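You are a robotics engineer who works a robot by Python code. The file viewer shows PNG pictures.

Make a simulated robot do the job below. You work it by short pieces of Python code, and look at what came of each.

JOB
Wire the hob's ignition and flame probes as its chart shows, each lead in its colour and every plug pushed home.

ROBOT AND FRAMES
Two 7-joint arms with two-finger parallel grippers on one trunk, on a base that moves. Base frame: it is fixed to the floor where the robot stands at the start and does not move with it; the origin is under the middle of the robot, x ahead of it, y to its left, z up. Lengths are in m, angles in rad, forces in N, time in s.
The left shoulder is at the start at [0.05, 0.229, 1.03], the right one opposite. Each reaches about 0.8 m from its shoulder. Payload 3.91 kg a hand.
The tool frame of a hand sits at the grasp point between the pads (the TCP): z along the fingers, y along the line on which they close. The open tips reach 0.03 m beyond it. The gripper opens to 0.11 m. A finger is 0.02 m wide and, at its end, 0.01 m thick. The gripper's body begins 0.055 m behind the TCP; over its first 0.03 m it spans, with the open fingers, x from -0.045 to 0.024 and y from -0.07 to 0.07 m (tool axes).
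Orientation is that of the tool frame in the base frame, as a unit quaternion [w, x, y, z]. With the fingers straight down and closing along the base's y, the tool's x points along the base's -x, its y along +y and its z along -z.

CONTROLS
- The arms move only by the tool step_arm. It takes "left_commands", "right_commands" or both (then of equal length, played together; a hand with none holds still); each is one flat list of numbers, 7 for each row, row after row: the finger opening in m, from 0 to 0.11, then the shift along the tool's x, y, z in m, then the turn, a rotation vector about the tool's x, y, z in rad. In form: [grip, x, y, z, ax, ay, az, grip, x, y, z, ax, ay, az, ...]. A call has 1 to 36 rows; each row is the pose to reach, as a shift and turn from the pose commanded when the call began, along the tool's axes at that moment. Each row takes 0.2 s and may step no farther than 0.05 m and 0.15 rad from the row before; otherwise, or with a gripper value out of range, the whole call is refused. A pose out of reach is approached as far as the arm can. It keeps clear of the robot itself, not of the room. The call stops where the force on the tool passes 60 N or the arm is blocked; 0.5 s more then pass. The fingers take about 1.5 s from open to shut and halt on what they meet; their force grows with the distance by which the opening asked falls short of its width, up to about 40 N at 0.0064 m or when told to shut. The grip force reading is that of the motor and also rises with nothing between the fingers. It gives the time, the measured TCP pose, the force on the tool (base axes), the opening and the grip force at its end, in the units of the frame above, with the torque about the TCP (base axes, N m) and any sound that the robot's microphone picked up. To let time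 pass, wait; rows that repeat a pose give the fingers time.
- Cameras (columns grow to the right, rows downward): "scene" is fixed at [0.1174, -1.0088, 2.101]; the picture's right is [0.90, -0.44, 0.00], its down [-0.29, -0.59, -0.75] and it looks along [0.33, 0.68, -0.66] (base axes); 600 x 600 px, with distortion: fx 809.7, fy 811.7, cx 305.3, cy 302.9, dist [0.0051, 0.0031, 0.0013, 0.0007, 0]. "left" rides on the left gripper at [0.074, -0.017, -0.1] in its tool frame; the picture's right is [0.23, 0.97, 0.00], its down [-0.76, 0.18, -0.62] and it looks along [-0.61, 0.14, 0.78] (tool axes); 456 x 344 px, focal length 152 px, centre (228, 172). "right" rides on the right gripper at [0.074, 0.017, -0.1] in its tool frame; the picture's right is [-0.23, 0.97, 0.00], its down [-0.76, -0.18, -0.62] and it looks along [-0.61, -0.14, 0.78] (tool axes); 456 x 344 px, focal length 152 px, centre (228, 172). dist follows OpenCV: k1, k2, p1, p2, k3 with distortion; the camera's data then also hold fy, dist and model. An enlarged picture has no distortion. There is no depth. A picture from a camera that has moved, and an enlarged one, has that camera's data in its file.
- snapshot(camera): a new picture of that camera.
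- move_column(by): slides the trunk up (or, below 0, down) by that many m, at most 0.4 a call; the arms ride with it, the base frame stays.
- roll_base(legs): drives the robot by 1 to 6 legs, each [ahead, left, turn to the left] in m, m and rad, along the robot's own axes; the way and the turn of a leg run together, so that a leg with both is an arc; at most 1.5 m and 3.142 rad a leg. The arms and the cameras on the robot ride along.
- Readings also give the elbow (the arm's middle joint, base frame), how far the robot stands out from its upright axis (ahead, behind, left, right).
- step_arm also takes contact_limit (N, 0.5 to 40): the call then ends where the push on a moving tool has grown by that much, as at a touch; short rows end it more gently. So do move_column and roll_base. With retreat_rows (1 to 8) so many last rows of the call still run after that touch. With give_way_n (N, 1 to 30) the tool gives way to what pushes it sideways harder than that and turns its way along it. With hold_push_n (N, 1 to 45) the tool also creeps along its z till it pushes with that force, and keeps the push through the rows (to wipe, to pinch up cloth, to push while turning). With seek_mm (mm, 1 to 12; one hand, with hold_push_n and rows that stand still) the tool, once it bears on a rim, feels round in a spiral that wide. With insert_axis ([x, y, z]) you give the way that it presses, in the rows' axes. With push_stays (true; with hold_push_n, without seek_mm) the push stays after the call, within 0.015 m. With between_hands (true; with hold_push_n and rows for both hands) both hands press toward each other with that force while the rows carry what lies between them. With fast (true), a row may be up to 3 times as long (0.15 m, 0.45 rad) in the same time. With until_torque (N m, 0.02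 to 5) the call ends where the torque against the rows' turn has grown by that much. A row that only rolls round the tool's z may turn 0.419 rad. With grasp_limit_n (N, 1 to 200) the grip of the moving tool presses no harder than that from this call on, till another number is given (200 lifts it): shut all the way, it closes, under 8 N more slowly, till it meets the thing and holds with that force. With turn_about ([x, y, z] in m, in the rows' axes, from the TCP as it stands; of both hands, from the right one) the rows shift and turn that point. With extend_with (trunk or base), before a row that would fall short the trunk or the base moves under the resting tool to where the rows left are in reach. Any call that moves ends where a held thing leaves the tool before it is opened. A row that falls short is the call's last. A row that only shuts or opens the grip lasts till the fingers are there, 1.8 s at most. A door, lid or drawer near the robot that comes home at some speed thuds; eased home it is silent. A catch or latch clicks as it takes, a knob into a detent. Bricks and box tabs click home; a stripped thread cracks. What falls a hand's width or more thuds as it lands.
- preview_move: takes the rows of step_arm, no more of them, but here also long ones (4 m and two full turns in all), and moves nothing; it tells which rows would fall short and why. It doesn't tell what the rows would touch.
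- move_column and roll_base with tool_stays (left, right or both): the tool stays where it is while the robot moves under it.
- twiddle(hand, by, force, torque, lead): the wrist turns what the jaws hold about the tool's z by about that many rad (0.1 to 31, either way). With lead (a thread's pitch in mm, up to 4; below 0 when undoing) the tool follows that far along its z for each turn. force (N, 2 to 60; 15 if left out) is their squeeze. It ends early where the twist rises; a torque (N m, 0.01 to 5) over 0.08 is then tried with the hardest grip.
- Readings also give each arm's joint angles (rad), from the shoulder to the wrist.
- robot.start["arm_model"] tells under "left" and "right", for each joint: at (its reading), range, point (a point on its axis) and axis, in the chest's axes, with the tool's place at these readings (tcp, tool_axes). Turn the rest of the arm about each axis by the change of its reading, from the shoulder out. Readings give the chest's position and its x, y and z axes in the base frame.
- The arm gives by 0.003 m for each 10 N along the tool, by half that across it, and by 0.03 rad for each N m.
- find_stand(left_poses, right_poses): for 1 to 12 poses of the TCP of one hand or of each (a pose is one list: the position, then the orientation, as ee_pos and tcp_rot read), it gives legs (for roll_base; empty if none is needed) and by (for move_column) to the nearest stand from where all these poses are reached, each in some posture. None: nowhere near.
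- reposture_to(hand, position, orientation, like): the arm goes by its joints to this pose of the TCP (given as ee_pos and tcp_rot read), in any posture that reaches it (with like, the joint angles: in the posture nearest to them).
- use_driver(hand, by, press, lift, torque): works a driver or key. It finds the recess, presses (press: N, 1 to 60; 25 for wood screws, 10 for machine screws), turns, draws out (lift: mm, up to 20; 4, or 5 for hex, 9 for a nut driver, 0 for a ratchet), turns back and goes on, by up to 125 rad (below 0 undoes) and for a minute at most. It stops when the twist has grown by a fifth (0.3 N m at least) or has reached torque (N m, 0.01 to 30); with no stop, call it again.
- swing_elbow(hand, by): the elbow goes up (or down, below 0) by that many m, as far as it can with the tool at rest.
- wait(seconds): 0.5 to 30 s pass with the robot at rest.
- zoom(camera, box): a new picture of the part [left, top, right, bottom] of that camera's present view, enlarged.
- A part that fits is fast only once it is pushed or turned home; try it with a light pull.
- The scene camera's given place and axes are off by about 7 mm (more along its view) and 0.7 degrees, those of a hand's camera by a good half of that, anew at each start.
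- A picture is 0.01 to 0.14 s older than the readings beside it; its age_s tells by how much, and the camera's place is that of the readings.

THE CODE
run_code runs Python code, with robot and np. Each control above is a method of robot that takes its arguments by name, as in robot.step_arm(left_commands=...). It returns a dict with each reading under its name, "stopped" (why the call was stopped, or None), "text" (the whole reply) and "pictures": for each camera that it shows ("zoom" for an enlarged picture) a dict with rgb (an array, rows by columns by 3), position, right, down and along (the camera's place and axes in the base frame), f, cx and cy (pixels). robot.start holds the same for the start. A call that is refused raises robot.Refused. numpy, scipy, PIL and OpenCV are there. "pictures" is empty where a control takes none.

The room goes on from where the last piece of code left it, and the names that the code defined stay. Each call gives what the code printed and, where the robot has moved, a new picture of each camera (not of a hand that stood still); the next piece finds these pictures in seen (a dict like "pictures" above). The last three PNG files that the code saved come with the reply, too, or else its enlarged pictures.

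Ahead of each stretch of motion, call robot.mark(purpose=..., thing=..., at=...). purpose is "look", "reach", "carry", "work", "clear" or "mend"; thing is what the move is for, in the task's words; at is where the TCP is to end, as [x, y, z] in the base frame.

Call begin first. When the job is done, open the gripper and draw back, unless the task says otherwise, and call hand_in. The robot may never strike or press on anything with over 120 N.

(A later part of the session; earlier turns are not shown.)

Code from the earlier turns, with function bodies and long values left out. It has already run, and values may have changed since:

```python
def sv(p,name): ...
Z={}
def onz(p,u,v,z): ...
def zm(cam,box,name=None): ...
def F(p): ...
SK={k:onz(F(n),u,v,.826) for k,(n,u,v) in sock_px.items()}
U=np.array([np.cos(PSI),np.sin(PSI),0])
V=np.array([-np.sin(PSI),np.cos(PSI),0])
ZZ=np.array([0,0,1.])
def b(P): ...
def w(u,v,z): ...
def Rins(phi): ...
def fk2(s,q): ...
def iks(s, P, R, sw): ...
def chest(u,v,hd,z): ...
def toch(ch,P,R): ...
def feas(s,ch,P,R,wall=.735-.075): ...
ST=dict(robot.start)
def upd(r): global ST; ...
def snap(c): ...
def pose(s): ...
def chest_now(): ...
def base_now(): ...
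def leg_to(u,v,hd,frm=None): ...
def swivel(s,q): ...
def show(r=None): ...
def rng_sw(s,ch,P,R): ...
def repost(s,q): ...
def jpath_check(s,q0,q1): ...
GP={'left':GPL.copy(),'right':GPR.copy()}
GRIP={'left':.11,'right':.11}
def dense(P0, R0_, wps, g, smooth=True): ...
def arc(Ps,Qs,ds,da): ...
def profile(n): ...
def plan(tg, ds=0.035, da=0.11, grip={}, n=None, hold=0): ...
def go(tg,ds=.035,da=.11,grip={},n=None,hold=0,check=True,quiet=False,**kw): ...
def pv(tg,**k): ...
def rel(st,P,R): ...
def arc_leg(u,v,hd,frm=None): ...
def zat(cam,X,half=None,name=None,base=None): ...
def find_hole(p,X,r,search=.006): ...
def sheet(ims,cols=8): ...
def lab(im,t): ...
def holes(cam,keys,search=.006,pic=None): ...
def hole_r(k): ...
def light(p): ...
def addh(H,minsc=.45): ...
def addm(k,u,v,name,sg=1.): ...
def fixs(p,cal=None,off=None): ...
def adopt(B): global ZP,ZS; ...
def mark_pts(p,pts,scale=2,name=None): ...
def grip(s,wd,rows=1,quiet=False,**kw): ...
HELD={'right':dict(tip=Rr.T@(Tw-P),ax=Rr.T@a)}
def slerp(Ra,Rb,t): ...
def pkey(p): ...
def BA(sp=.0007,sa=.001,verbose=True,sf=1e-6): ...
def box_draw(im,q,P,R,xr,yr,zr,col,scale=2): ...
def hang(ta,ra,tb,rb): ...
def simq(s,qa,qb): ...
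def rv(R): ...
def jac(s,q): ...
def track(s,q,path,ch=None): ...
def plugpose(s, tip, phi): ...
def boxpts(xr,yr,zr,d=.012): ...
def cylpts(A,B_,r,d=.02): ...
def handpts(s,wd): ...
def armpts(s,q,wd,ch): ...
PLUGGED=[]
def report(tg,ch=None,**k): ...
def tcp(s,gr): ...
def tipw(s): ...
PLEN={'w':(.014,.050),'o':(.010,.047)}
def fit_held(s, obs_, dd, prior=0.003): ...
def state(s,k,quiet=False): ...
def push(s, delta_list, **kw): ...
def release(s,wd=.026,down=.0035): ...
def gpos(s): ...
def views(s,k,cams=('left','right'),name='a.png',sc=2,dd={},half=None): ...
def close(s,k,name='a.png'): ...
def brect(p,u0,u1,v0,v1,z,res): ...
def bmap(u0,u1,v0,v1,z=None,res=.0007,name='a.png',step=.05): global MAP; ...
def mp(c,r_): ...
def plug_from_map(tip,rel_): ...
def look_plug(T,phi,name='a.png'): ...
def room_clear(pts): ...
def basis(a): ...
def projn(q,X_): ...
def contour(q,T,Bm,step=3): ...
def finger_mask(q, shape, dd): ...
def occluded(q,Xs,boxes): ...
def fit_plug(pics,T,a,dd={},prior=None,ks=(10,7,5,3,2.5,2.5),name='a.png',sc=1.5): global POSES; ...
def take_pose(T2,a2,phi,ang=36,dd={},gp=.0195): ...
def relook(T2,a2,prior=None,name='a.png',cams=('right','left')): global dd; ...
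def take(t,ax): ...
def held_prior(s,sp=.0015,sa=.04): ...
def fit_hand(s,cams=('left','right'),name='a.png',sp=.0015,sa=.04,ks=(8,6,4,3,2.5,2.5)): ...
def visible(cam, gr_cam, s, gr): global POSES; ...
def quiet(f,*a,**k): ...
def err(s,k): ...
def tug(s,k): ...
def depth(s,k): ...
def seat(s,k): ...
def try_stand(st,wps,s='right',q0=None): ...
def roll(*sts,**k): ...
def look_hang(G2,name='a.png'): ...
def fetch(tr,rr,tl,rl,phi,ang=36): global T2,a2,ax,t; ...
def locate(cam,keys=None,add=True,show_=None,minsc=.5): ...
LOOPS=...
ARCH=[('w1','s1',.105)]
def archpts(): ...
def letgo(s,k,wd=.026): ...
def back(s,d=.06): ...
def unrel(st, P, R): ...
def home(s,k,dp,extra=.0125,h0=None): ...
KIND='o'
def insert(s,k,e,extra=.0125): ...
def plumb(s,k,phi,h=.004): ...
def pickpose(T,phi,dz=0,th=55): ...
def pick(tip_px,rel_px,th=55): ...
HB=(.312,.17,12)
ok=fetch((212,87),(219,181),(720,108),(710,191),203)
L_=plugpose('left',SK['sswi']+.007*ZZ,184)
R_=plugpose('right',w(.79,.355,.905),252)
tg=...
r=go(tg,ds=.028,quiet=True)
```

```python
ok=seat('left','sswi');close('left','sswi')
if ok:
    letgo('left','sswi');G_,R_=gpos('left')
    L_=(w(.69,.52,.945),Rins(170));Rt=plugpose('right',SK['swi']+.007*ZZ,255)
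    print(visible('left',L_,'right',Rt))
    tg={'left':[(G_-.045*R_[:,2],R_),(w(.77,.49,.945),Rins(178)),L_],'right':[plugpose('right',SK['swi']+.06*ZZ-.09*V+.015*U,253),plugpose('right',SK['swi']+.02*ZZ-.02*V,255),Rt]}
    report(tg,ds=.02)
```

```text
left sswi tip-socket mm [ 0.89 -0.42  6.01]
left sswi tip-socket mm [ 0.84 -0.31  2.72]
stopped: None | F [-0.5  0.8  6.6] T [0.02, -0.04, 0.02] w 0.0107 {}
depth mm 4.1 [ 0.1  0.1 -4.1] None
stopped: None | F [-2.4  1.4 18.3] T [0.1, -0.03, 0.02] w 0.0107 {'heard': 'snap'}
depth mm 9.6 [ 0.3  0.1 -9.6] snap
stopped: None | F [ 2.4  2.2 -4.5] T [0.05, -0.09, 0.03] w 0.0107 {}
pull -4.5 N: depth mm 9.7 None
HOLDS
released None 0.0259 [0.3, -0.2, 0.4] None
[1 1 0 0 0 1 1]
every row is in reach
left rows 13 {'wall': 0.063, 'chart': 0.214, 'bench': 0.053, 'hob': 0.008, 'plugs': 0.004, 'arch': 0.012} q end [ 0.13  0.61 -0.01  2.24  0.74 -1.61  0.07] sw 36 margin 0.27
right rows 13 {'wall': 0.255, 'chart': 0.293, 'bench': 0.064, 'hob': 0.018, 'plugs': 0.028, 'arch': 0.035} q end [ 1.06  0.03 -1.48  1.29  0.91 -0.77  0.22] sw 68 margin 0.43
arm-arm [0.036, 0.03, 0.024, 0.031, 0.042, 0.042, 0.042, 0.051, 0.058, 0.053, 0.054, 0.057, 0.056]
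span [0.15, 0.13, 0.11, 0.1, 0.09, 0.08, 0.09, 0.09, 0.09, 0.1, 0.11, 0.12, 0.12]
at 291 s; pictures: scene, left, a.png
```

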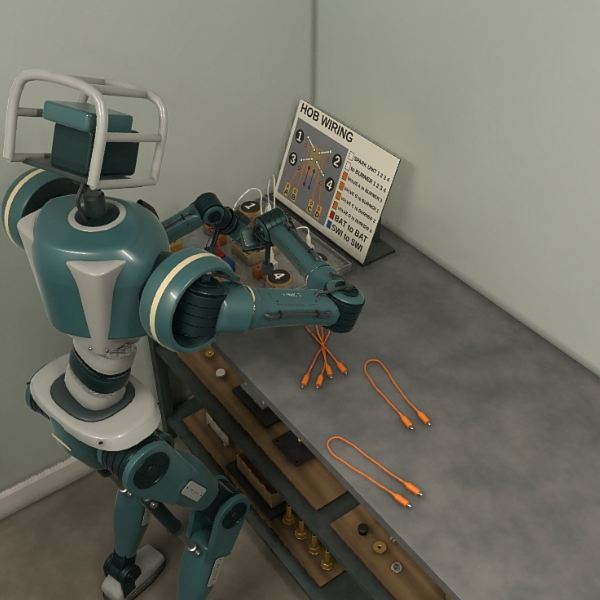

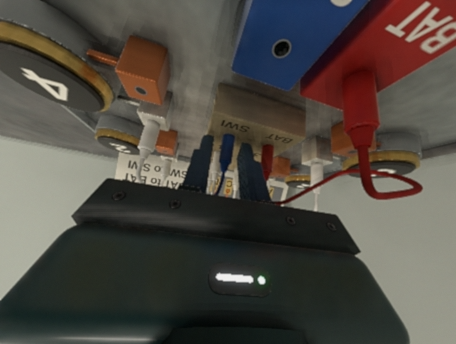

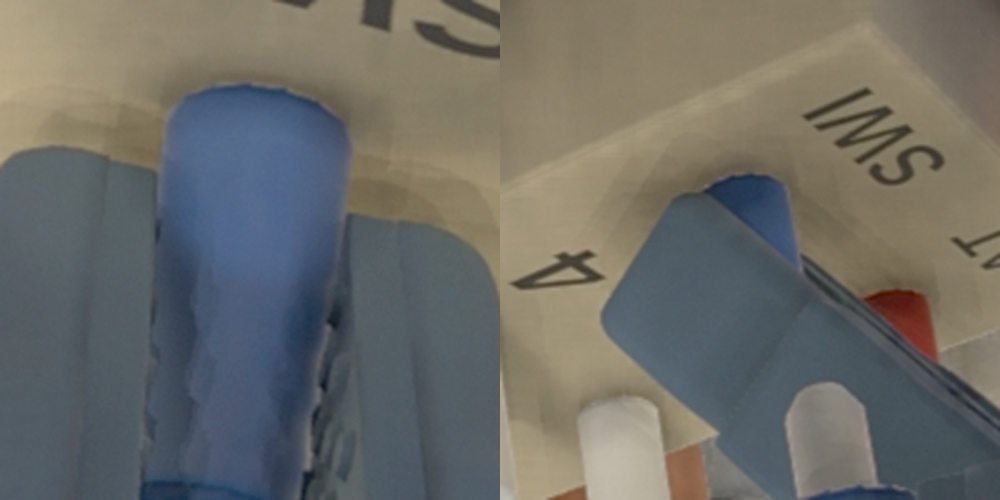

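```python
robot.mark(purpose='carry',thing='blue lead to the switch socket',at=tcp('right',Rt))
r=go(tg,ds=.02,quiet=True);print(r['stopped'],r['left_contact_force'],r['right_contact_force'])
dd={c:locate(c) for c in('left','right')};T,a=fit_hand('right',name='b.png',sp=.002,ks=(12,8,6,4,3,2.5));e=err('right','swi')
```

```text
None [0.3, 0.0, 0.4] [-0.6, -0.4, 0.3]
left located by [('A', 1.1), ('B', 0.5), ('C', 0.4), ('D', 1.3), ('swi', 0.4), ('o3', 0.5), ('o2', 0.6)] shift mm [1.24 0.04 1.31]
right located by [('C', 0.5), ('o4', 0.4)] shift mm [-0.02  0.01  0.26]
plug tip [0.7595 0.4645 0.8321] axis [ 0.009 -0.015 -1.   ] inliers 132/156 sd [0.13 0.26 0.1 ] [0.5 0.3]
right held tip [10.9 -0.1 44.4] was [11.7  0.  44.9] angle 42.9 was 42.1 ay -0.013
right swi tip-socket mm [ 0.29 -0.37  7.23]
at 294 s; pictures: scene, right, left, b.png
```

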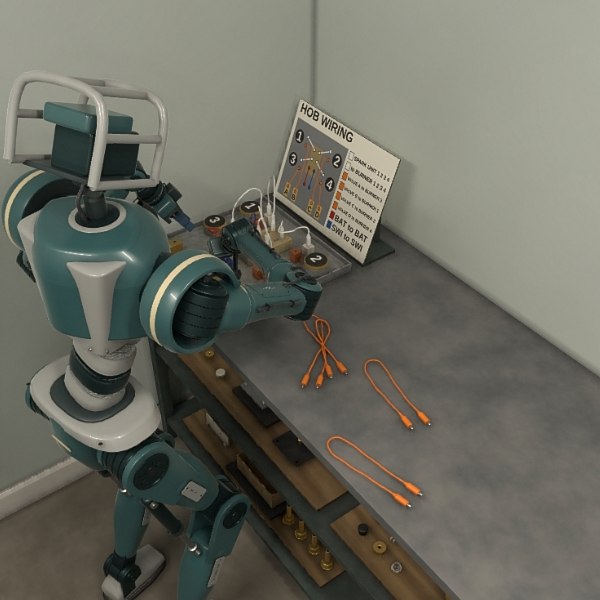

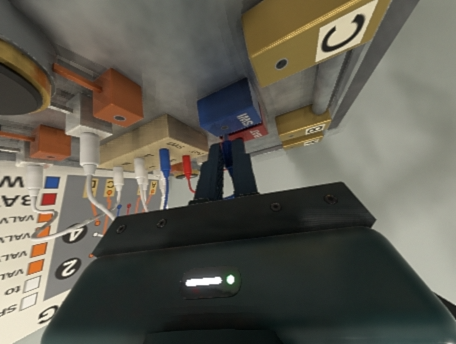

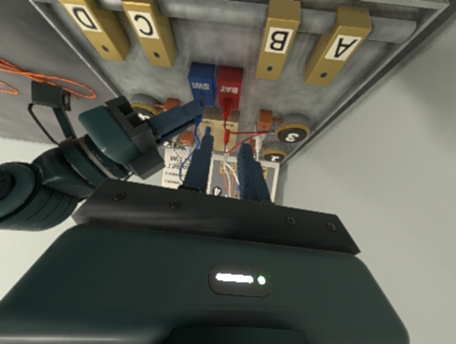

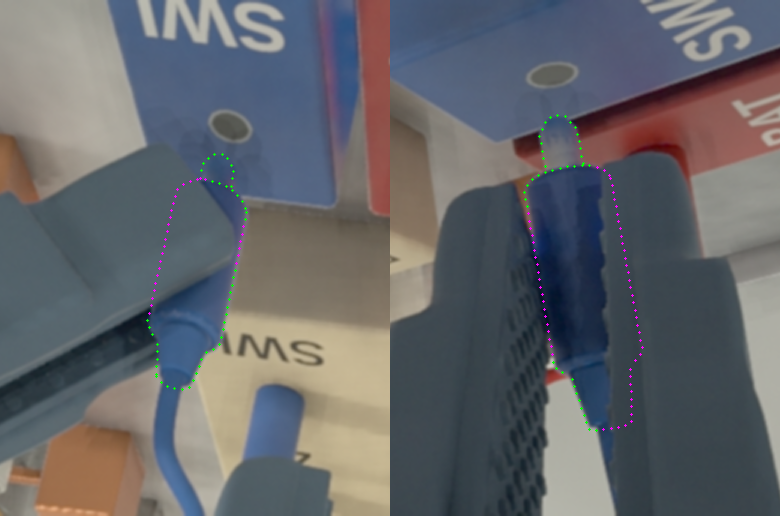

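```python
ok=seat('right','swi');close('right','swi')
if ok: letgo('right','swi',.028);back('right');bmap(.58,1.03,-.45,.30,name='b.png')
```

```text
right swi tip-socket mm [ 0.29 -0.37  7.23]
stopped: None | F [-1.2 -1.6  6.8] T [0.05, 0.0, -0.01] w 0.0106 {}
depth mm 3.9 [ 0.2  0.4 -3.9] None
stopped: None | F [-3.7 -8.1 19.8] T [0.19, 0.03, 0.01] w 0.0106 {'heard': 'snap'}
depth mm 9.4 [ 0.1  0.4 -9.4] snap
stopped: None | F [-2.  -0.9 -0.2] T [-0.04, 0.02, 0.02] w 0.0106 {}
pull -0.2 N: depth mm 9.3 None
HOLDS
released None 0.0282 [-1.2, -0.2, 2.7] None
back None [0.3, 0.1, -0.5] None
at 301 s; pictures: scene, right, a.png, b.png
```

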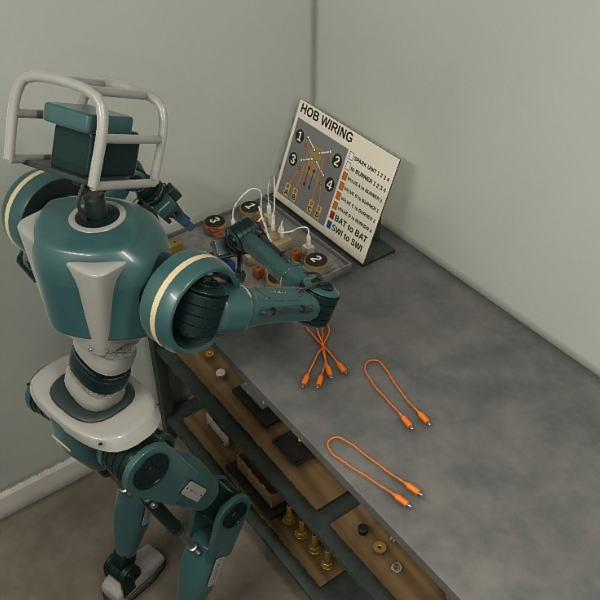

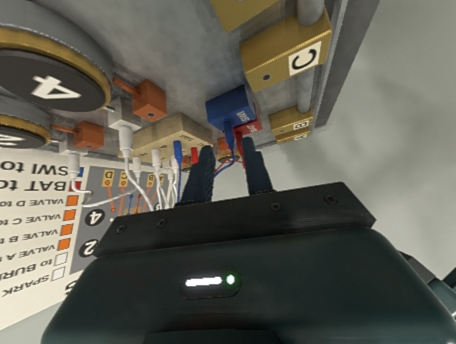

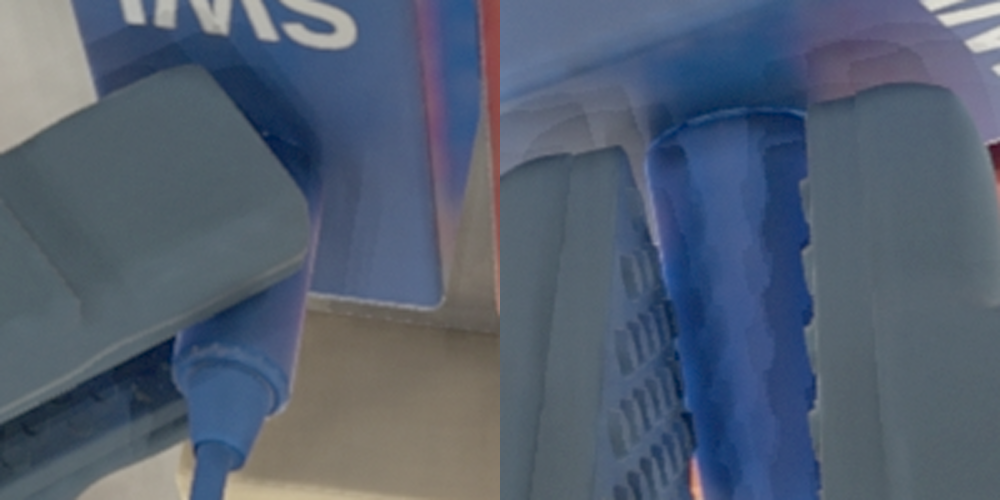

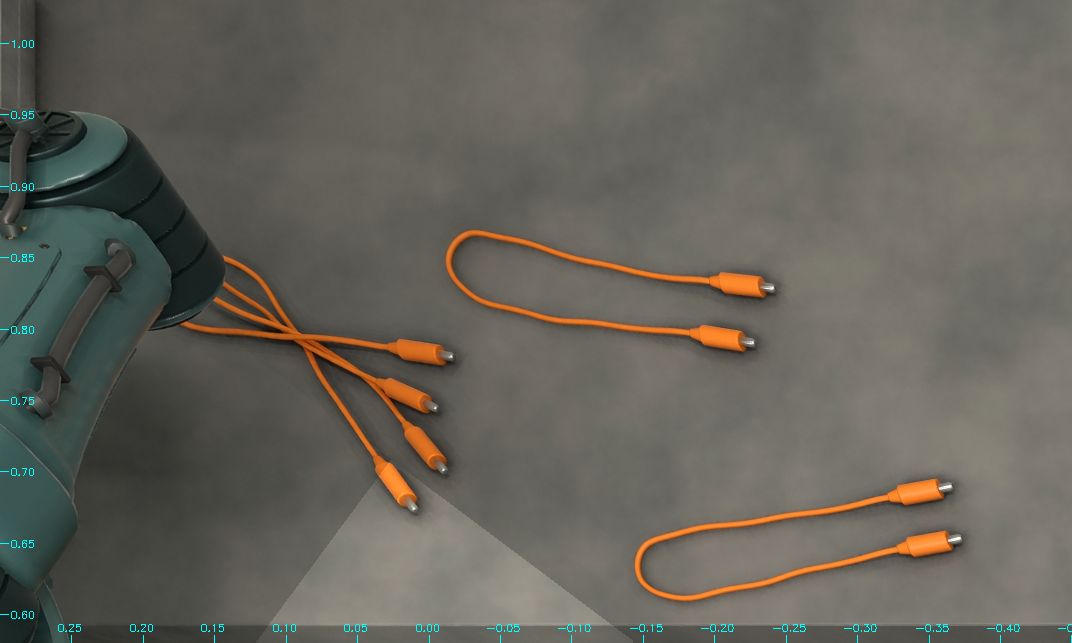

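```python
T,phi=plug_from_map((454,357),(389,347));Gp,Rp=pickpose(T,phi,.025)
HA=(.312,.31,15)
G_,R_=gpos('right')
tg={'right':[(G_+w(-.005,-.05,.05),R_),unrel(HA,Gp+.085*ZZ,Rp)],'left':[(w(.69,.45,.955),Rins(168)),(w(.73,.25,.95),Rins(160))]}
report(tg,ds=.045,da=.14)
print(pv({'right':tg['right']+[unrel(HA,Gp,Rp),unrel(HA,Gp-.026*ZZ,Rp)],'left':tg['left']},ds=.05,da=.15))
ch=chest(*HA,1.2)
for s,k,ph in(('left','A',180),('left','A',190),('right','o3',220),('left','o1',145),('left','o1',155),('right','B',225)):
    R=Rins(ph);o=[x for x in feas(s,ch,SK[k]+.02*ZZ-R@GP[s],R) if x[1][5]<0];print(s,k,ph,[(x[0],x[1].round(1).tolist(),x[2].round(2)[1]) for x in o[::3]])
```

```text
tip [ 0.7801 -0.0178  0.7874] L 0.0460 phi 261.3
every row is in reach
left rows 16 {'wall': 0.064, 'chart': 0.352, 'bench': 0.152, 'hob': 0.106, 'plugs': 0.098, 'arch': 0.08} q end [ 0.48  0.11 -0.75  2.13  0.27 -1.79  0.37] sw 23 margin 0.18
right rows 16 {'wall': 0.305, 'chart': 0.311, 'bench': 0.1, 'hob': 0.054, 'plugs': 0.056, 'arch': 0.083} q end [ 1.44  0.86 -1.93  1.7   1.17 -2.06 -0.27] sw 105 margin -0.05
arm-arm [0.082, 0.08, 0.095, 0.116, 0.129, 0.142, 0.155, 0.165, 0.172, 0.172, 0.166, 0.162, 0.159, 0.158, 0.162, 0.163]
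span [0.13, 0.12, 0.14, 0.16, 0.18, 0.21, 0.23, 0.25, 0.27, 0.29, 0.31, 0.34, 0.36, 0.38, 0.4, 0.41]
every row is in reach
left A 180 [(-20, [0.0, -0.3, 0.2, 2.1, 0.0, -1.5, -0.5], np.float64(0.47)), (10, [-0.0, 0.1, -0.1, 2.1, 0.2, -1.5, -0.1], np.float64(0.59))]
left A 190 [(-20, [-0.0, -0.3, 0.1, 2.1, -0.1, -1.4, -0.3], np.float64(0.46)), (10, [-0.0, 0.2, -0.2, 2.1, 0.1, -1.5, 0.1], np.float64(0.59))]
right o3 220 [(0, [0.5, -0.4, -0.6, 1.2, -0.1, -1.2, 0.2], np.float64(0.26)), (30, [0.7, -0.2, -0.9, 1.2, 0.2, -1.2, 0.5], np.float64(0.22)), (60, [1.0, -0.0, -1.4, 1.2, 0.5, -1.1, 0.9], np.float64(0.2)), (90, [1.3, -0.0, -1.8, 1.2, 0.8, -0.9, 1.1], np.float64(0.21)), (120, [1.5, -0.2, -2.2, 1.2, 1.1, -0.7, 1.4], np.float64(0.24))]
left o1 145 [(-20, [0.9, -0.2, 0.3, 0.8, 0.2, -1.3, -1.0], np.float64(0.56)), (10, [0.9, 0.0, -0.2, 0.8, 0.6, -1.2, -0.8], np.float64(0.61)), (40, [0.9, 0.2, -0.7, 0.8, 1.0, -1.1, -0.6], np.float64(0.66))]
left o1 155 [(-20, [0.8, -0.2, 0.2, 0.9, 0.1, -1.2, -0.8], np.float64(0.54)), (10, [0.8, 0.0, -0.2, 0.9, 0.5, -1.2, -0.6], np.float64(0.6)), (40, [0.9, 0.2, -0.7, 0.9, 0.9, -1.0, -0.3], np.float64(0.66))]
right B 225 [(-10, [0.2, -0.3, -0.7, 1.6, -0.3, -1.4, 0.2], np.float64(0.23)), (30, [0.6, -0.0, -1.1, 1.6, 0.1, -1.4, 0.7], np.float64(0.18)), (60, [0.9, 0.1, -1.5, 1.6, 0.4, -1.3, 1.1], np.float64(0.17)), (90, [1.3, 0.0, -1.9, 1.6, 0.6, -1.1, 1.4], np.float64(0.19)), (120, [1.6, -0.2, -2.2, 1.6, 0.8, -0.9, 1.8], np.float64(0.24))]
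at 301 s; pictures: scene
```

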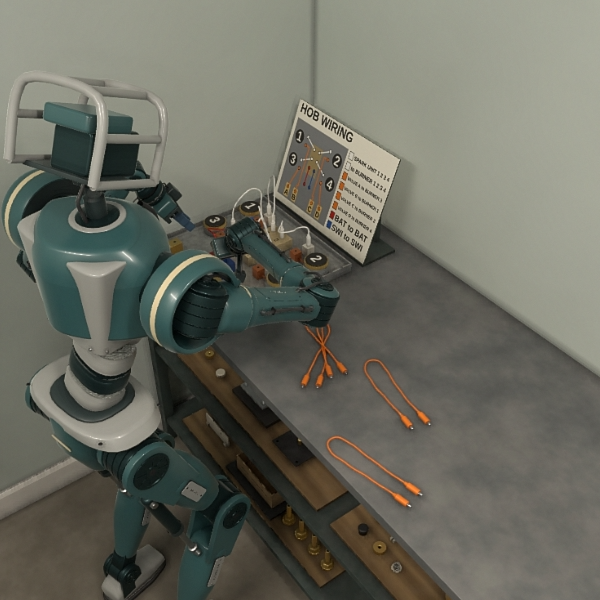

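```python
import inspect
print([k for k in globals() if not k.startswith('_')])
print(PLUGGED, KIND, HA)
print(b(Gp), T, phi)
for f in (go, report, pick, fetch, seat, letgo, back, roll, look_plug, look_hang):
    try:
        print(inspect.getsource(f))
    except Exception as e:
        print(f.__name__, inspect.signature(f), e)
```

```text
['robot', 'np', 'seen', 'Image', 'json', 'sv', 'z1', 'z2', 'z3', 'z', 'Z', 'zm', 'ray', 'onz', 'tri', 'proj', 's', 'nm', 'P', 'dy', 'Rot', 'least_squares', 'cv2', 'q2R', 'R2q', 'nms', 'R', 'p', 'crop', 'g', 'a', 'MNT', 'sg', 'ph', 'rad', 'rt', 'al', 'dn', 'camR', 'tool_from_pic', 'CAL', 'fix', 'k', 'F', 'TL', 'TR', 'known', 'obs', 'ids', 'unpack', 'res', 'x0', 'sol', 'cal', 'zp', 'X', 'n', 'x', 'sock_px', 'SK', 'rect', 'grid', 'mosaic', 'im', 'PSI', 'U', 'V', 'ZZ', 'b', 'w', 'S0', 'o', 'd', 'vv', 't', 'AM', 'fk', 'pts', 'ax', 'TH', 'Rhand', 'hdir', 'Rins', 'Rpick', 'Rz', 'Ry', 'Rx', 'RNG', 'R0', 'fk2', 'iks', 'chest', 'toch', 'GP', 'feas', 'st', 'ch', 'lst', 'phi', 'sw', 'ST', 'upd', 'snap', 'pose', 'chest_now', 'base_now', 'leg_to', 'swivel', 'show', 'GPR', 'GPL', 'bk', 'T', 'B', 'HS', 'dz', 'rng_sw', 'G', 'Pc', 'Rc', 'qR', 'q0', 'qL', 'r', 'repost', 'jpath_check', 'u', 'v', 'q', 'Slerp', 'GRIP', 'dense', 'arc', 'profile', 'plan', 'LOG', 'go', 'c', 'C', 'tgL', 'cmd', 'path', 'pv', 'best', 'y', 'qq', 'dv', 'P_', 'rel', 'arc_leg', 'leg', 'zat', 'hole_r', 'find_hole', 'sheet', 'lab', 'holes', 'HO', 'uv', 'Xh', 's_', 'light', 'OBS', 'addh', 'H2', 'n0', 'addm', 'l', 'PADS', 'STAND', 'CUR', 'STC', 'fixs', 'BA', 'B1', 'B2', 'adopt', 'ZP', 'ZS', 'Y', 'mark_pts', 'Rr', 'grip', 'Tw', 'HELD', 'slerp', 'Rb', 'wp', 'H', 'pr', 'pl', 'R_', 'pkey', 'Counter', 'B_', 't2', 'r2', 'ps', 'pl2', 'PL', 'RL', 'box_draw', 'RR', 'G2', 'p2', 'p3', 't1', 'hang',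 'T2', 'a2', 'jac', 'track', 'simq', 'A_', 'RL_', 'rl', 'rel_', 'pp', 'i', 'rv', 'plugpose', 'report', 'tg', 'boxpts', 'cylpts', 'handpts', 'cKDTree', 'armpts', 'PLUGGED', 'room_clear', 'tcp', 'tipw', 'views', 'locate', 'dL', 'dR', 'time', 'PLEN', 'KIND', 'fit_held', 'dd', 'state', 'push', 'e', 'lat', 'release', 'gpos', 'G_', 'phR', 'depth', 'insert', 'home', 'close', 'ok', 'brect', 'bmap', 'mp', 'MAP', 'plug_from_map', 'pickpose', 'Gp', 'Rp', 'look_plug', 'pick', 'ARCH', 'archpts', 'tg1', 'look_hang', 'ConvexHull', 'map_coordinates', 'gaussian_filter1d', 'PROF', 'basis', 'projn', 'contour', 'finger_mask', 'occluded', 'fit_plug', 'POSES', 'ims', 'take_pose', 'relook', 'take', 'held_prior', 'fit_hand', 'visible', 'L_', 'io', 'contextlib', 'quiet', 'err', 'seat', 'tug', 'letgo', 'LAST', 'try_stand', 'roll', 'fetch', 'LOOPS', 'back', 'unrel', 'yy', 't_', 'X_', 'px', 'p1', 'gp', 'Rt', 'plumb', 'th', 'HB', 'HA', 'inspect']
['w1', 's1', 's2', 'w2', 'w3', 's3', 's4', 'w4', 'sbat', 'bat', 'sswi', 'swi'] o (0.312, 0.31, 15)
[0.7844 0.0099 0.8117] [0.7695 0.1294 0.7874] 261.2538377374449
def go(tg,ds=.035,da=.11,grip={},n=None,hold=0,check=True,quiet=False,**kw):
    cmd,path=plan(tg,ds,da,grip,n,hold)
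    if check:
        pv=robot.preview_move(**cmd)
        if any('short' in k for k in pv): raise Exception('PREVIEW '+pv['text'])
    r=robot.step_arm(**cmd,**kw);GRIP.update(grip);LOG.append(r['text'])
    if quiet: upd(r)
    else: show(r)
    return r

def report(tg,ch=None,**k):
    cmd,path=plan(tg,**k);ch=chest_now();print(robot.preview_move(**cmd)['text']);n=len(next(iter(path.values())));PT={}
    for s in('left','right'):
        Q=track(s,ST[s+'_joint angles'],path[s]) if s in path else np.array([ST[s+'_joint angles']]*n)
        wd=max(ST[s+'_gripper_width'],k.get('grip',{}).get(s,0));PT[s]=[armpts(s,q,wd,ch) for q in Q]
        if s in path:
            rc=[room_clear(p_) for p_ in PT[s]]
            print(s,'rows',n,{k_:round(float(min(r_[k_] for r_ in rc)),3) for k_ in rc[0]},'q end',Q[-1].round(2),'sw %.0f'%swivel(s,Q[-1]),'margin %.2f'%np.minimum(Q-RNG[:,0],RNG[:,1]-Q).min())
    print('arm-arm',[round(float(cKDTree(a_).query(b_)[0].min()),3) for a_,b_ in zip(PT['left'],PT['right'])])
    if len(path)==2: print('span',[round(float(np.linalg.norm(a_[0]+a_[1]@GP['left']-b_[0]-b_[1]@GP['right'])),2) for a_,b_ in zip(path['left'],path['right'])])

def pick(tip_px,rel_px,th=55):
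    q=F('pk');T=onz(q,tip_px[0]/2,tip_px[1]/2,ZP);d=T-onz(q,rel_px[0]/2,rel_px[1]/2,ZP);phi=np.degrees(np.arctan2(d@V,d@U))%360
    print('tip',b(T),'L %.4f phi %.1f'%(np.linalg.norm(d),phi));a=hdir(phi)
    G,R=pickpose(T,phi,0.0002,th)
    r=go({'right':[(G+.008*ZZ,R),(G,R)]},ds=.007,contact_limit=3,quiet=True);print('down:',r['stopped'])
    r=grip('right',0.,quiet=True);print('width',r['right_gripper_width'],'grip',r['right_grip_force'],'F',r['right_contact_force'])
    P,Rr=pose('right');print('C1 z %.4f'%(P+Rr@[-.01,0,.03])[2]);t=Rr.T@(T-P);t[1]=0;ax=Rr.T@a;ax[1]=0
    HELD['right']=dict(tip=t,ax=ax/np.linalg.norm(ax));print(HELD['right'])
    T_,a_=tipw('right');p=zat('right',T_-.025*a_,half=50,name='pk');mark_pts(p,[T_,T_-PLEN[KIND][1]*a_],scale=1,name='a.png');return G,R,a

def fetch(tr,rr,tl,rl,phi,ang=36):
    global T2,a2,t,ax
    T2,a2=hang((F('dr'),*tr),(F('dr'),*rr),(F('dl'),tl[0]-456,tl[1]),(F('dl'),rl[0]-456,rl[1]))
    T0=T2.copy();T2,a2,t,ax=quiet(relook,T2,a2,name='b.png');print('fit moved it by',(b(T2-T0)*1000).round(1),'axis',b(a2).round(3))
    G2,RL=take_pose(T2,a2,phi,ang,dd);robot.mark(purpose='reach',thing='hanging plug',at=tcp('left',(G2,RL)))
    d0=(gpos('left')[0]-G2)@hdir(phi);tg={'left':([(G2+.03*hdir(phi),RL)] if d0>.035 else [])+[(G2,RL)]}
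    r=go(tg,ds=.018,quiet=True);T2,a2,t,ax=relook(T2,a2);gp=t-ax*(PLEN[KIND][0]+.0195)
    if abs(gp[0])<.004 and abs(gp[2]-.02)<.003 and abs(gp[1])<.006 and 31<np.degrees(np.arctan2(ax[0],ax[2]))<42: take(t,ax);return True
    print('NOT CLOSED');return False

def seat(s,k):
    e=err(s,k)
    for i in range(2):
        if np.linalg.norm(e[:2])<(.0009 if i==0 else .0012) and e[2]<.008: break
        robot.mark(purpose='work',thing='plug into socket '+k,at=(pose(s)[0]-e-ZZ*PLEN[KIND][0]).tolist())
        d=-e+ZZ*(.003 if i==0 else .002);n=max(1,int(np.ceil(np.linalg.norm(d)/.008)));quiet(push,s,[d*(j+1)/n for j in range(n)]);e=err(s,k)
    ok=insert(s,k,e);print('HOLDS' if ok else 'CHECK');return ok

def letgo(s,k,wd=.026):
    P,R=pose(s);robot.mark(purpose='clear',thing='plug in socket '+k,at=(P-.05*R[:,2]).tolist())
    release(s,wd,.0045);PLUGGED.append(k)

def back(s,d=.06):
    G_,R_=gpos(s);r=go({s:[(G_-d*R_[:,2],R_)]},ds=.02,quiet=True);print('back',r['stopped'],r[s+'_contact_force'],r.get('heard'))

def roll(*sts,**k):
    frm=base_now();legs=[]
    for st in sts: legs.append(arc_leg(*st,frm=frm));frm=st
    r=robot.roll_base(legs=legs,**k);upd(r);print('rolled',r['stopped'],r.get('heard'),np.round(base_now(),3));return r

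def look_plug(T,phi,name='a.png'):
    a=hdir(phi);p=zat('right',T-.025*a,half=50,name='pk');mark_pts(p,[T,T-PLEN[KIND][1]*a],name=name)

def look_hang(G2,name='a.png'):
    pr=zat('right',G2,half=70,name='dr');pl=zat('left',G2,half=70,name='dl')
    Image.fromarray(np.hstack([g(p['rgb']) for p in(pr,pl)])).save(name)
at 301 s; pictures: none, as the robot has not moved
```

```python
print(ARCH, LOOPS)
print({h:[(b(p_[0]).round(3)) for p_ in v_] for h,v_ in tg.items()})
```

```text
[('w1', 's1', 0.105), ('w3', 's3', 0.105), ('w4', 's4', 0.105)] [[array([0.8371, 0.6338, 0.8608]), array([0.8371, 0.6338, 0.8798]), array([0.7966, 0.5626, 0.9014]), array([0.8328, 0.5509, 0.8999]), array([0.8858, 0.5708, 0.8828]), array([0.8858, 0.5708, 0.8608])], [array([0.6502, 0.6407, 0.8608]), array([0.6484, 0.6505, 0.8848]), array([0.6648, 0.7282, 0.885 ]), array([0.7079, 0.716 , 0.885 ]), array([0.7339, 0.6669, 0.8848]), array([0.7358, 0.6571, 0.8608])]]
{'right': [array([0.743, 0.375, 0.933]), array([ 0.769, -0.153,  0.897])], 'left': [array([0.69 , 0.45 , 0.955]), array([0.73, 0.25, 0.95])]}
at 301 s; pictures: none, as the robot has not moved
```

```python
report(tg,ds=.045,da=.14,grip={'right':.03,'left':.04})
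zm('scene',[190,165,335,310],'hob0');sv(Z['hob0'],'a.png')
```

```text
every row is in reach
left rows 16 {'wall': 0.064, 'chart': 0.348, 'bench': 0.152, 'hob': 0.106, 'plugs': 0.097, 'arch': 0.08} q end [ 0.48  0.11 -0.75  2.13  0.27 -1.79  0.37] sw 23 margin 0.18
right rows 16 {'wall': 0.304, 'chart': 0.31, 'bench': 0.1, 'hob': 0.054, 'plugs': 0.056, 'arch': 0.082} q end [ 1.44  0.86 -1.93  1.7   1.17 -2.06 -0.27] sw 105 margin -0.05
arm-arm [0.076, 0.074, 0.089, 0.112, 0.129, 0.142, 0.155, 0.165, 0.172, 0.172, 0.166, 0.162, 0.159, 0.158, 0.162, 0.163]
span [0.13, 0.12, 0.14, 0.16, 0.18, 0.21, 0.23, 0.25, 0.27, 0.29, 0.31, 0.34, 0.36, 0.38, 0.4, 0.41]
at 301 s; pictures: scene, a.png
```

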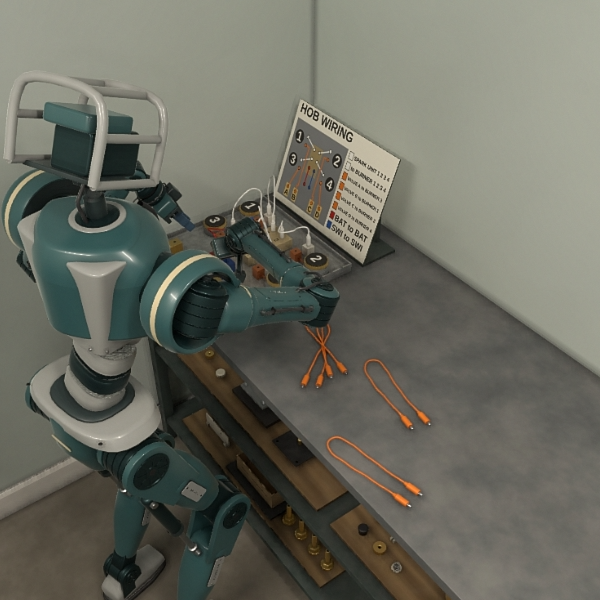

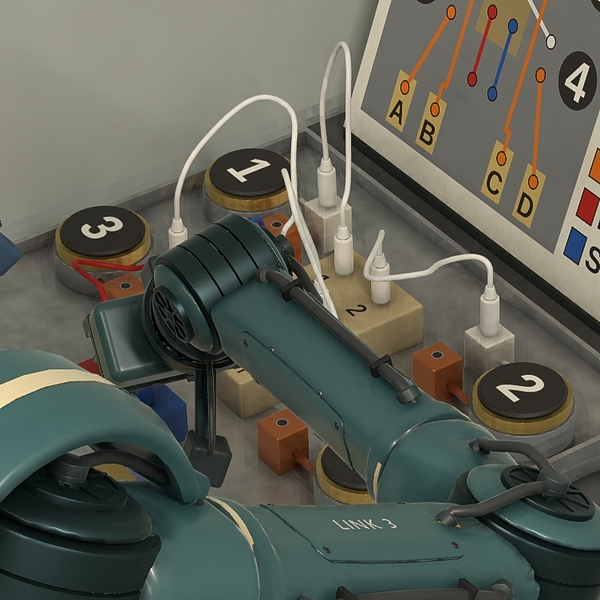

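```python
robot.mark(purpose='reach',thing='orange lead (valve A to burner 3)',at=tcp('right',(Gp,Rp)))
r=go(tg,ds=.045,da=.14,grip={'right':.03,'left':.04})
zm('scene',[190,165,335,310],'hob0');sv(Z['hob0'],'a.png')
```

```text
stopped: None t 304.9
left tcp_b [0.7217 0.2523 0.9669] F [-0.3, 0.6, -0.9] w 0.0396 g 0.1 q [ 0.48  0.1  -0.75  2.12  0.26 -1.78  0.37] sw 23 elb [0.463 0.455 0.927]
right tcp_b [ 0.7722 -0.1341  0.9136] F [0.0, -0.4, 0.1] w 0.0305 g 0.0 q [ 1.57  0.8  -2.13  1.69  1.28 -1.96 -0.22] sw 113 elb [ 0.675 -0.204  1.182]
base [ 0.312  0.172 12.068] chest z 1.1938 out [0.503, 0.295, 0.315, 0.514]
at 305 s; pictures: scene, right, left, a.png
```

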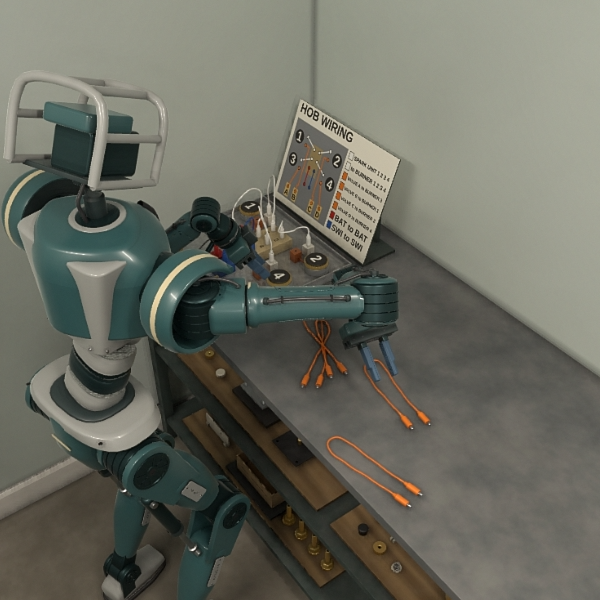

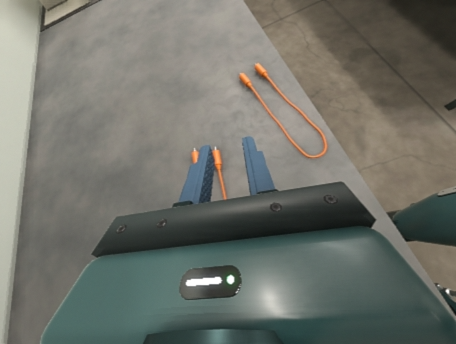

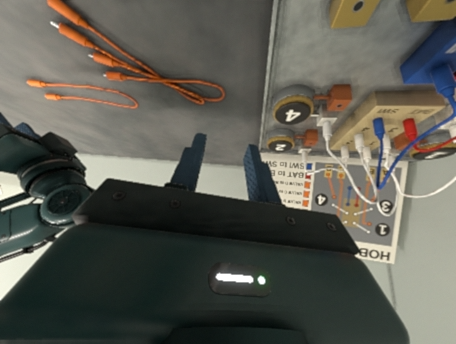

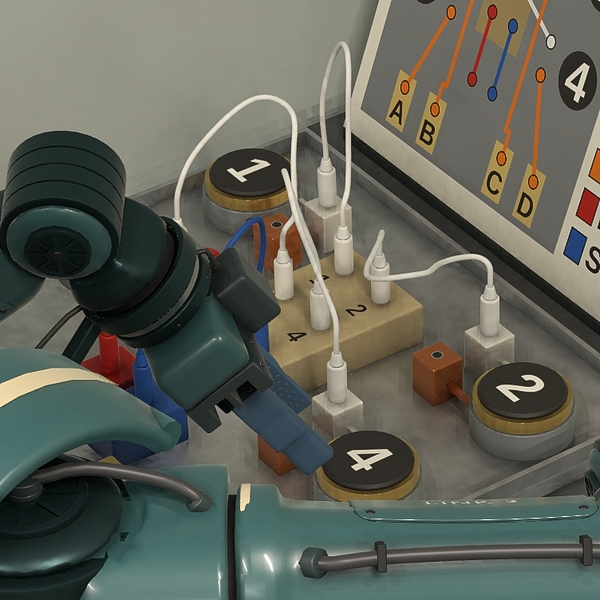

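```python
zm('left',[280,0,456,220],'hl');sv(Z['hl'],'a.png')
zm('left',[30,0,240,130],'tl');sv(Z['tl'],'b.png')
zm('scene',[285,305,365,395],'ts');sv(Z['ts'],'c.png')
```

```text
at 305 s; pictures: a.png, b.png, c.png
```

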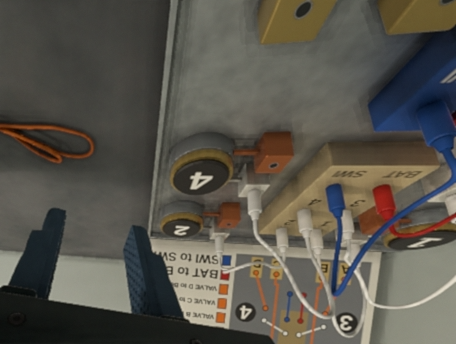

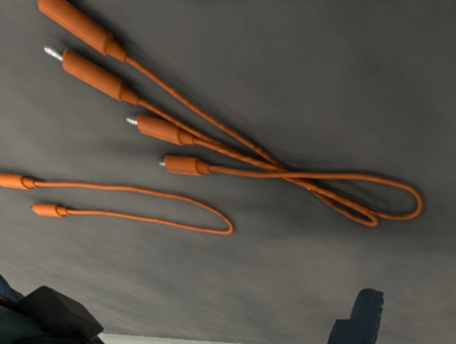

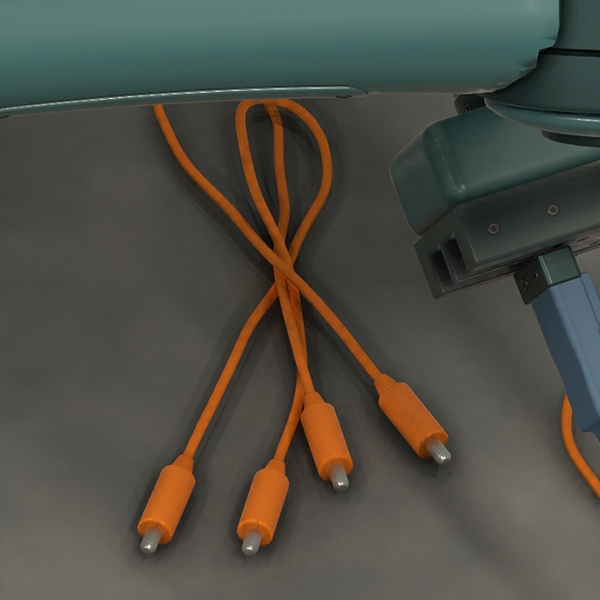

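```python
st0=np.array(base_now());cz=chest_now()[0][2]
for f in (.33,.66,1):
    st=st0+(np.array(HA)-st0)*f;ch=chest(*st,cz)
    print(f,[{k:round(float(v),3) for k,v in room_clear(armpts(s,np.array(ST[s+'_joint angles']),.04,ch)).items()} for s in('left','right')])
print(arc_leg(*HA,frm=base_now()))
```

```text
0.33 [{'wall': 0.151, 'chart': 0.349, 'bench': 0.155, 'hob': 0.11, 'plugs': 0.149, 'arch': 0.13}, {'wall': 0.604, 'chart': 9.0, 'bench': 0.109, 'hob': 9.0, 'plugs': 0.311, 'arch': 0.295}]
0.66 [{'wall': 0.104, 'chart': 0.35, 'bench': 0.155, 'hob': 0.11, 'plugs': 0.11, 'arch': 0.112}, {'wall': 0.55, 'chart': 9.0, 'bench': 0.109, 'hob': 9.0, 'plugs': 0.265, 'arch': 0.246}]
1 [{'wall': 0.055, 'chart': 0.352, 'bench': 0.155, 'hob': 0.11, 'plugs': 0.082, 'arch': 0.098}, {'wall': 0.495, 'chart': 9.0, 'bench': 0.109, 'hob': 9.0, 'plugs': 0.221, 'arch': 0.197}]
[0.03223097610311157, 0.1341645402890873, 0.051167611640534155]
at 305 s; pictures: none, as the robot has not moved
```

```python
r=roll(HA)
tg={'right':[(Gp+.03*ZZ,Rp),(Gp,Rp)]}
report(tg,ds=.025)
r=go(tg,ds=.025)
look_plug(T,phi)
```

```text
rolled None None [ 0.311  0.312 14.933]
every row is in reach
right rows 6 {'wall': 0.496, 'chart': 9.0, 'bench': 0.026, 'hob': 9.0, 'plugs': 0.187, 'arch': 0.18} q end [ 1.39  0.71 -2.16  1.51  1.22 -1.8  -0.2 ] sw 117 margin 0.07
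arm-arm [0.158, 0.155, 0.154, 0.153, 0.154, 0.154]
stopped: None t 309.0
left tcp_b [0.7156 0.4126 0.9674] F [-0.2, -0.8, 0.3] w 0.0396 g 0.1 q [ 0.48  0.1  -0.75  2.12  0.26 -1.78  0.37] sw 23 elb [0.446 0.6   0.925]
right tcp_b [0.787  0.0269 0.8317] F [0.6, 0.0, 1.0] w 0.0305 g 0.1 q [ 1.38  0.71 -2.14  1.51  1.21 -1.81 -0.2 ] sw 116 elb [ 0.701 -0.019  1.136]
base [ 0.311  0.312 14.933] chest z 1.1942 out [0.501, 0.295, 0.315, 0.493]
at 309 s; pictures: scene, right, left, a.png
```

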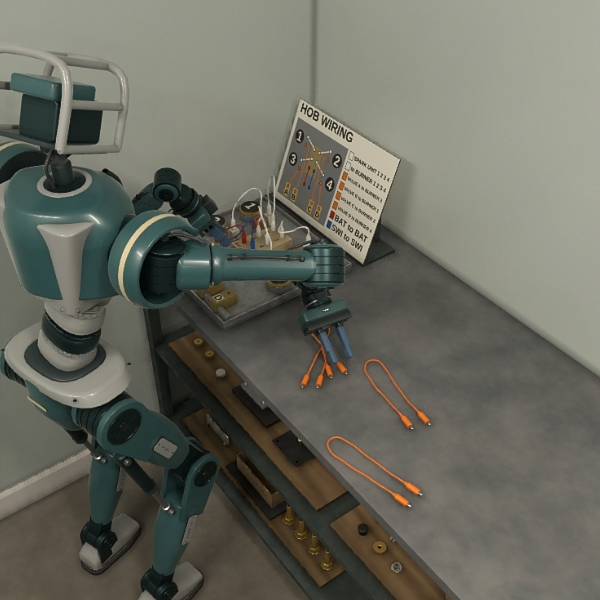

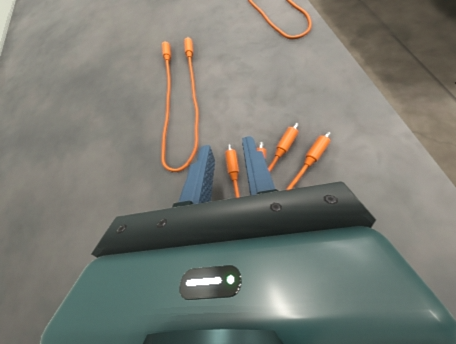

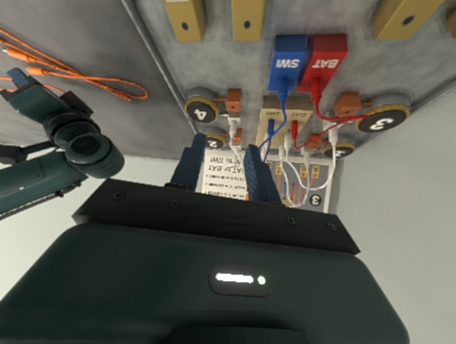

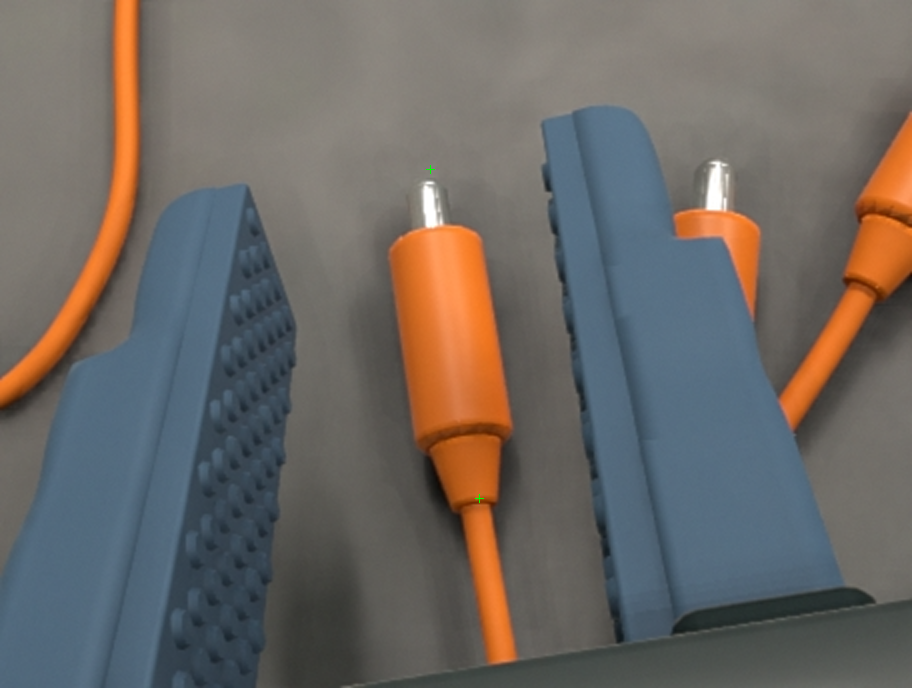

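```python
q=F('pk')
T1=onz(q,428/2,181/2,ZP);R1=onz(q,478/2,503/2,ZP);a1=(T1-R1)/np.linalg.norm(T1-R1);n1=np.cross(ZZ,a1)
print(b(T1),b(R1),np.linalg.norm(T1-R1))
for nm_,px in (('P2tip',(715,160)),('P2 front',(717,222)),('P2 edge',(760,235)),('P3rel',(862,288)),('P3cab',(790,415))):
    X=onz(q,px[0]/2,px[1]/2,ZP);print(nm_,b(X).round(4),'along %.4f side %.4f'%((X-T1)@a1,(X-T1)@n1))
S=F('ts')
for nm_,px in (('P1tip',(443,459)),('P1rel',(381,380)),('P2tip',(342,485)),('P2rel',(311,397)),('P3tip',(250,550)),('P3rel',(279,460))):
    X=onz(S,px[0],px[1],ZP);print(nm_,b(X).round(4),'along %.4f side %.4f'%((X-T1)@a1,(X-T1)@n1))
print(PLEN)
```

```text
[ 0.7808 -0.0163  0.7874] [0.7873 0.0277 0.7874] 0.04442969618136848
P2tip [ 0.7452 -0.0053  0.7874] along -0.0056 side -0.0368
P2 front [0.7478 0.0029 0.7874] along -0.0141 side -0.0354
P2 edge [0.7435 0.0064 0.7874] along -0.0169 side -0.0402
P3rel [0.7347 0.0173 0.7874] along -0.0264 side -0.0506
P3cab [0.7483 0.0296 0.7874] along -0.0405 side -0.0389
P1tip [ 0.7802 -0.0161  0.7874] along -0.0000 side -0.0006
P1rel [0.7871 0.0268 0.7874] along -0.0435 side -0.0001
P2tip [ 0.7448 -0.0054  0.7874] along -0.0054 side -0.0372
P2rel [0.7624 0.0346 0.7874] along -0.0476 side -0.0257
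P3tip [ 0.7011 -0.0111  0.7874] along 0.0066 side -0.0796
P3rel [0.7348 0.0169 0.7874] along -0.0260 side -0.0504
{'w': (0.014, 0.05), 'o': (0.0095, 0.0455)}
at 309 s; pictures: none, as the robot has not moved
```

```python
GRIP['right']=.021
G,R,a=pick((428,181),(478,504),55)
```

```text
tip [ 0.7808 -0.0163  0.7874] L 0.0446 phi 261.5
down: None
width 0.0109 grip 40.0 F [-1.0, 1.1, 0.2]
C1 z 0.7832
{'tip': array([0.0077, 0.    , 0.0481]), 'ax': array([0.572 , 0.    , 0.8203])}
at 311 s; pictures: scene, right, a.png
```

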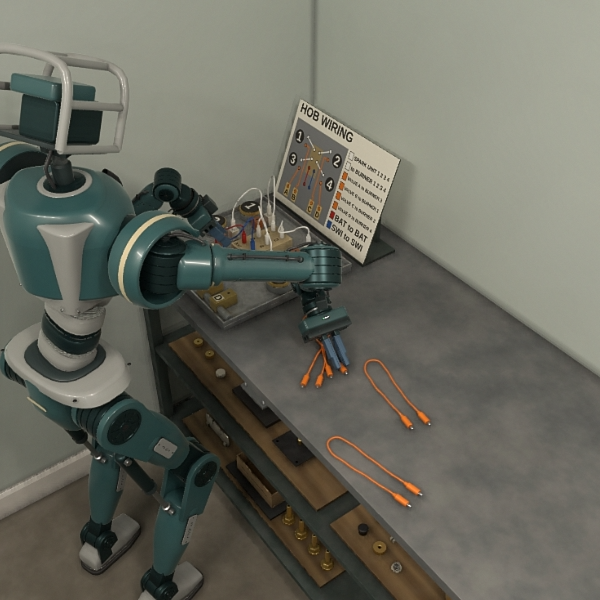

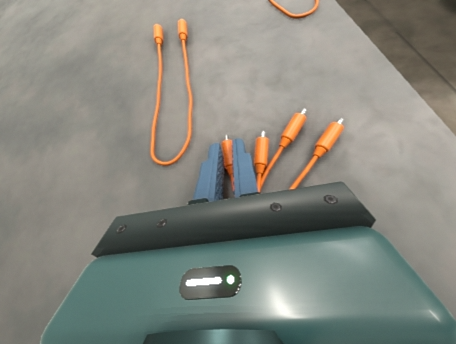

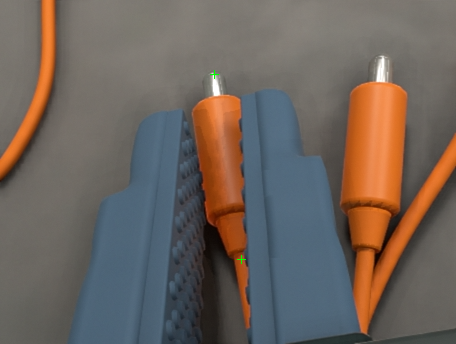

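```python
G0,R0g=gpos('right');Rb=Rins(266);Rt=slerp(R0g,Rb,.83)
print(np.degrees(np.arccos(-(Rt@HELD['right']['ax'])[2])), b(Rt@HELD['right']['ax']))
wpR=[(G0+.03*ZZ,R0g),(w(.79,.07,.93),slerp(R0g,Rt,.35)),(w(.79,.17,1.08),slerp(R0g,Rt,.8)),(w(.78,.17,1.235),Rt)]
tg={'right':wpR,'left':[(w(.68,.27,.94),Rins(160))]}
report(tg,ds=.03,da=.11)
tgl={'left':[(w(.68,.27,.94),Rins(160)),(w(.78,.23,.92),Rins(160))]}
report(tgl)
```

```text
15.211718120981708 [-0.0305 -0.2606 -0.965 ]
every row is in reach
left rows 18 {'wall': 0.057, 'chart': 0.354, 'bench': 0.146, 'hob': 0.1, 'plugs': 0.084, 'arch': 0.101} q end [ 0.44 -0.16 -1.08  2.01  0.02 -1.81  0.54] sw 19 margin 0.19
right rows 18 {'wall': 0.498, 'chart': 9.0, 'bench': 0.014, 'hob': 9.0, 'plugs': 0.182, 'arch': 0.178} q end [ 2.08  1.07 -1.43  1.71  2.1  -1.79 -0.4 ] sw 77 margin 0.20
arm-arm [0.152, 0.146, 0.143, 0.148, 0.153, 0.164, 0.174, 0.171, 0.165, 0.165, 0.169, 0.161, 0.165, 0.175, 0.18, 0.173, 0.167, 0.164]
span [0.43, 0.41, 0.38, 0.36, 0.33, 0.31, 0.28, 0.26, 0.24, 0.23, 0.22, 0.22, 0.24, 0.25, 0.28, 0.3, 0.32, 0.33]
left hand would fall short: row 9 (row 9: the arm would meet the other arm; short by 0.007 m and 0.0 rad; the last pose is in reach with the trunk moved by -0.05 m; with extend_with the robot looks for a place from which the rows are in reach)
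left rows 9 {'wall': 0.062, 'chart': 0.322, 'bench': 0.126, 'hob': 0.094, 'plugs': 0.088, 'arch': 0.108} q end [ 0.6  -0.31 -0.98  1.54  0.07 -1.55  0.48] sw 20 margin 0.09
arm-arm [0.146, 0.127, 0.107, 0.095, 0.087, 0.057, 0.029, 0.009, 0.002]
at 311 s; pictures: scene
```

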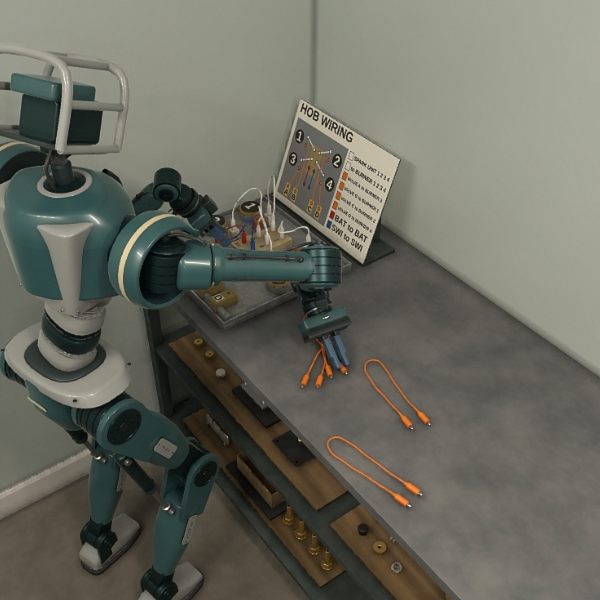

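```python
tg={'right':wpR[:2]+[(w(.79,.17,1.10),slerp(R0g,Rt,.85))],'left':[(w(.68,.27,.94),Rins(160))]}
robot.mark(purpose='carry',thing='orange lead (valve A to burner 3)',at=tcp('right',wpR[-1]))
r=go(tg,ds=.03,da=.11)
zm('scene',[265,250,385,400],'ts');sv(Z['ts'],'a.png')
zm('left',[60,0,300,180],'tl');sv(Z['tl'],'b.png')
```

```text
stopped: None t 314.8
left tcp_b [0.6695 0.2725 0.9542] F [-0.8, 0.6, 0.1] w 0.0396 g 0.0 q [ 0.48 -0.13 -1.12  2.    0.06 -1.8   0.61] sw 22 elb [0.463 0.525 0.93 ]
right tcp_b [0.7882 0.1595 1.1253] F [-0.4, 0.6, -0.7] w 0.0109 g 39.8 q [ 1.9   1.1  -1.59  1.9   1.87 -1.65 -0.38] sw 87 elb [ 0.638 -0.119  1.244]
base [ 0.311  0.312 14.933] chest z 1.1941 out [0.479, 0.295, 0.295, 0.559]
at 315 s; pictures: scene, right, left, a.png, b.png
```

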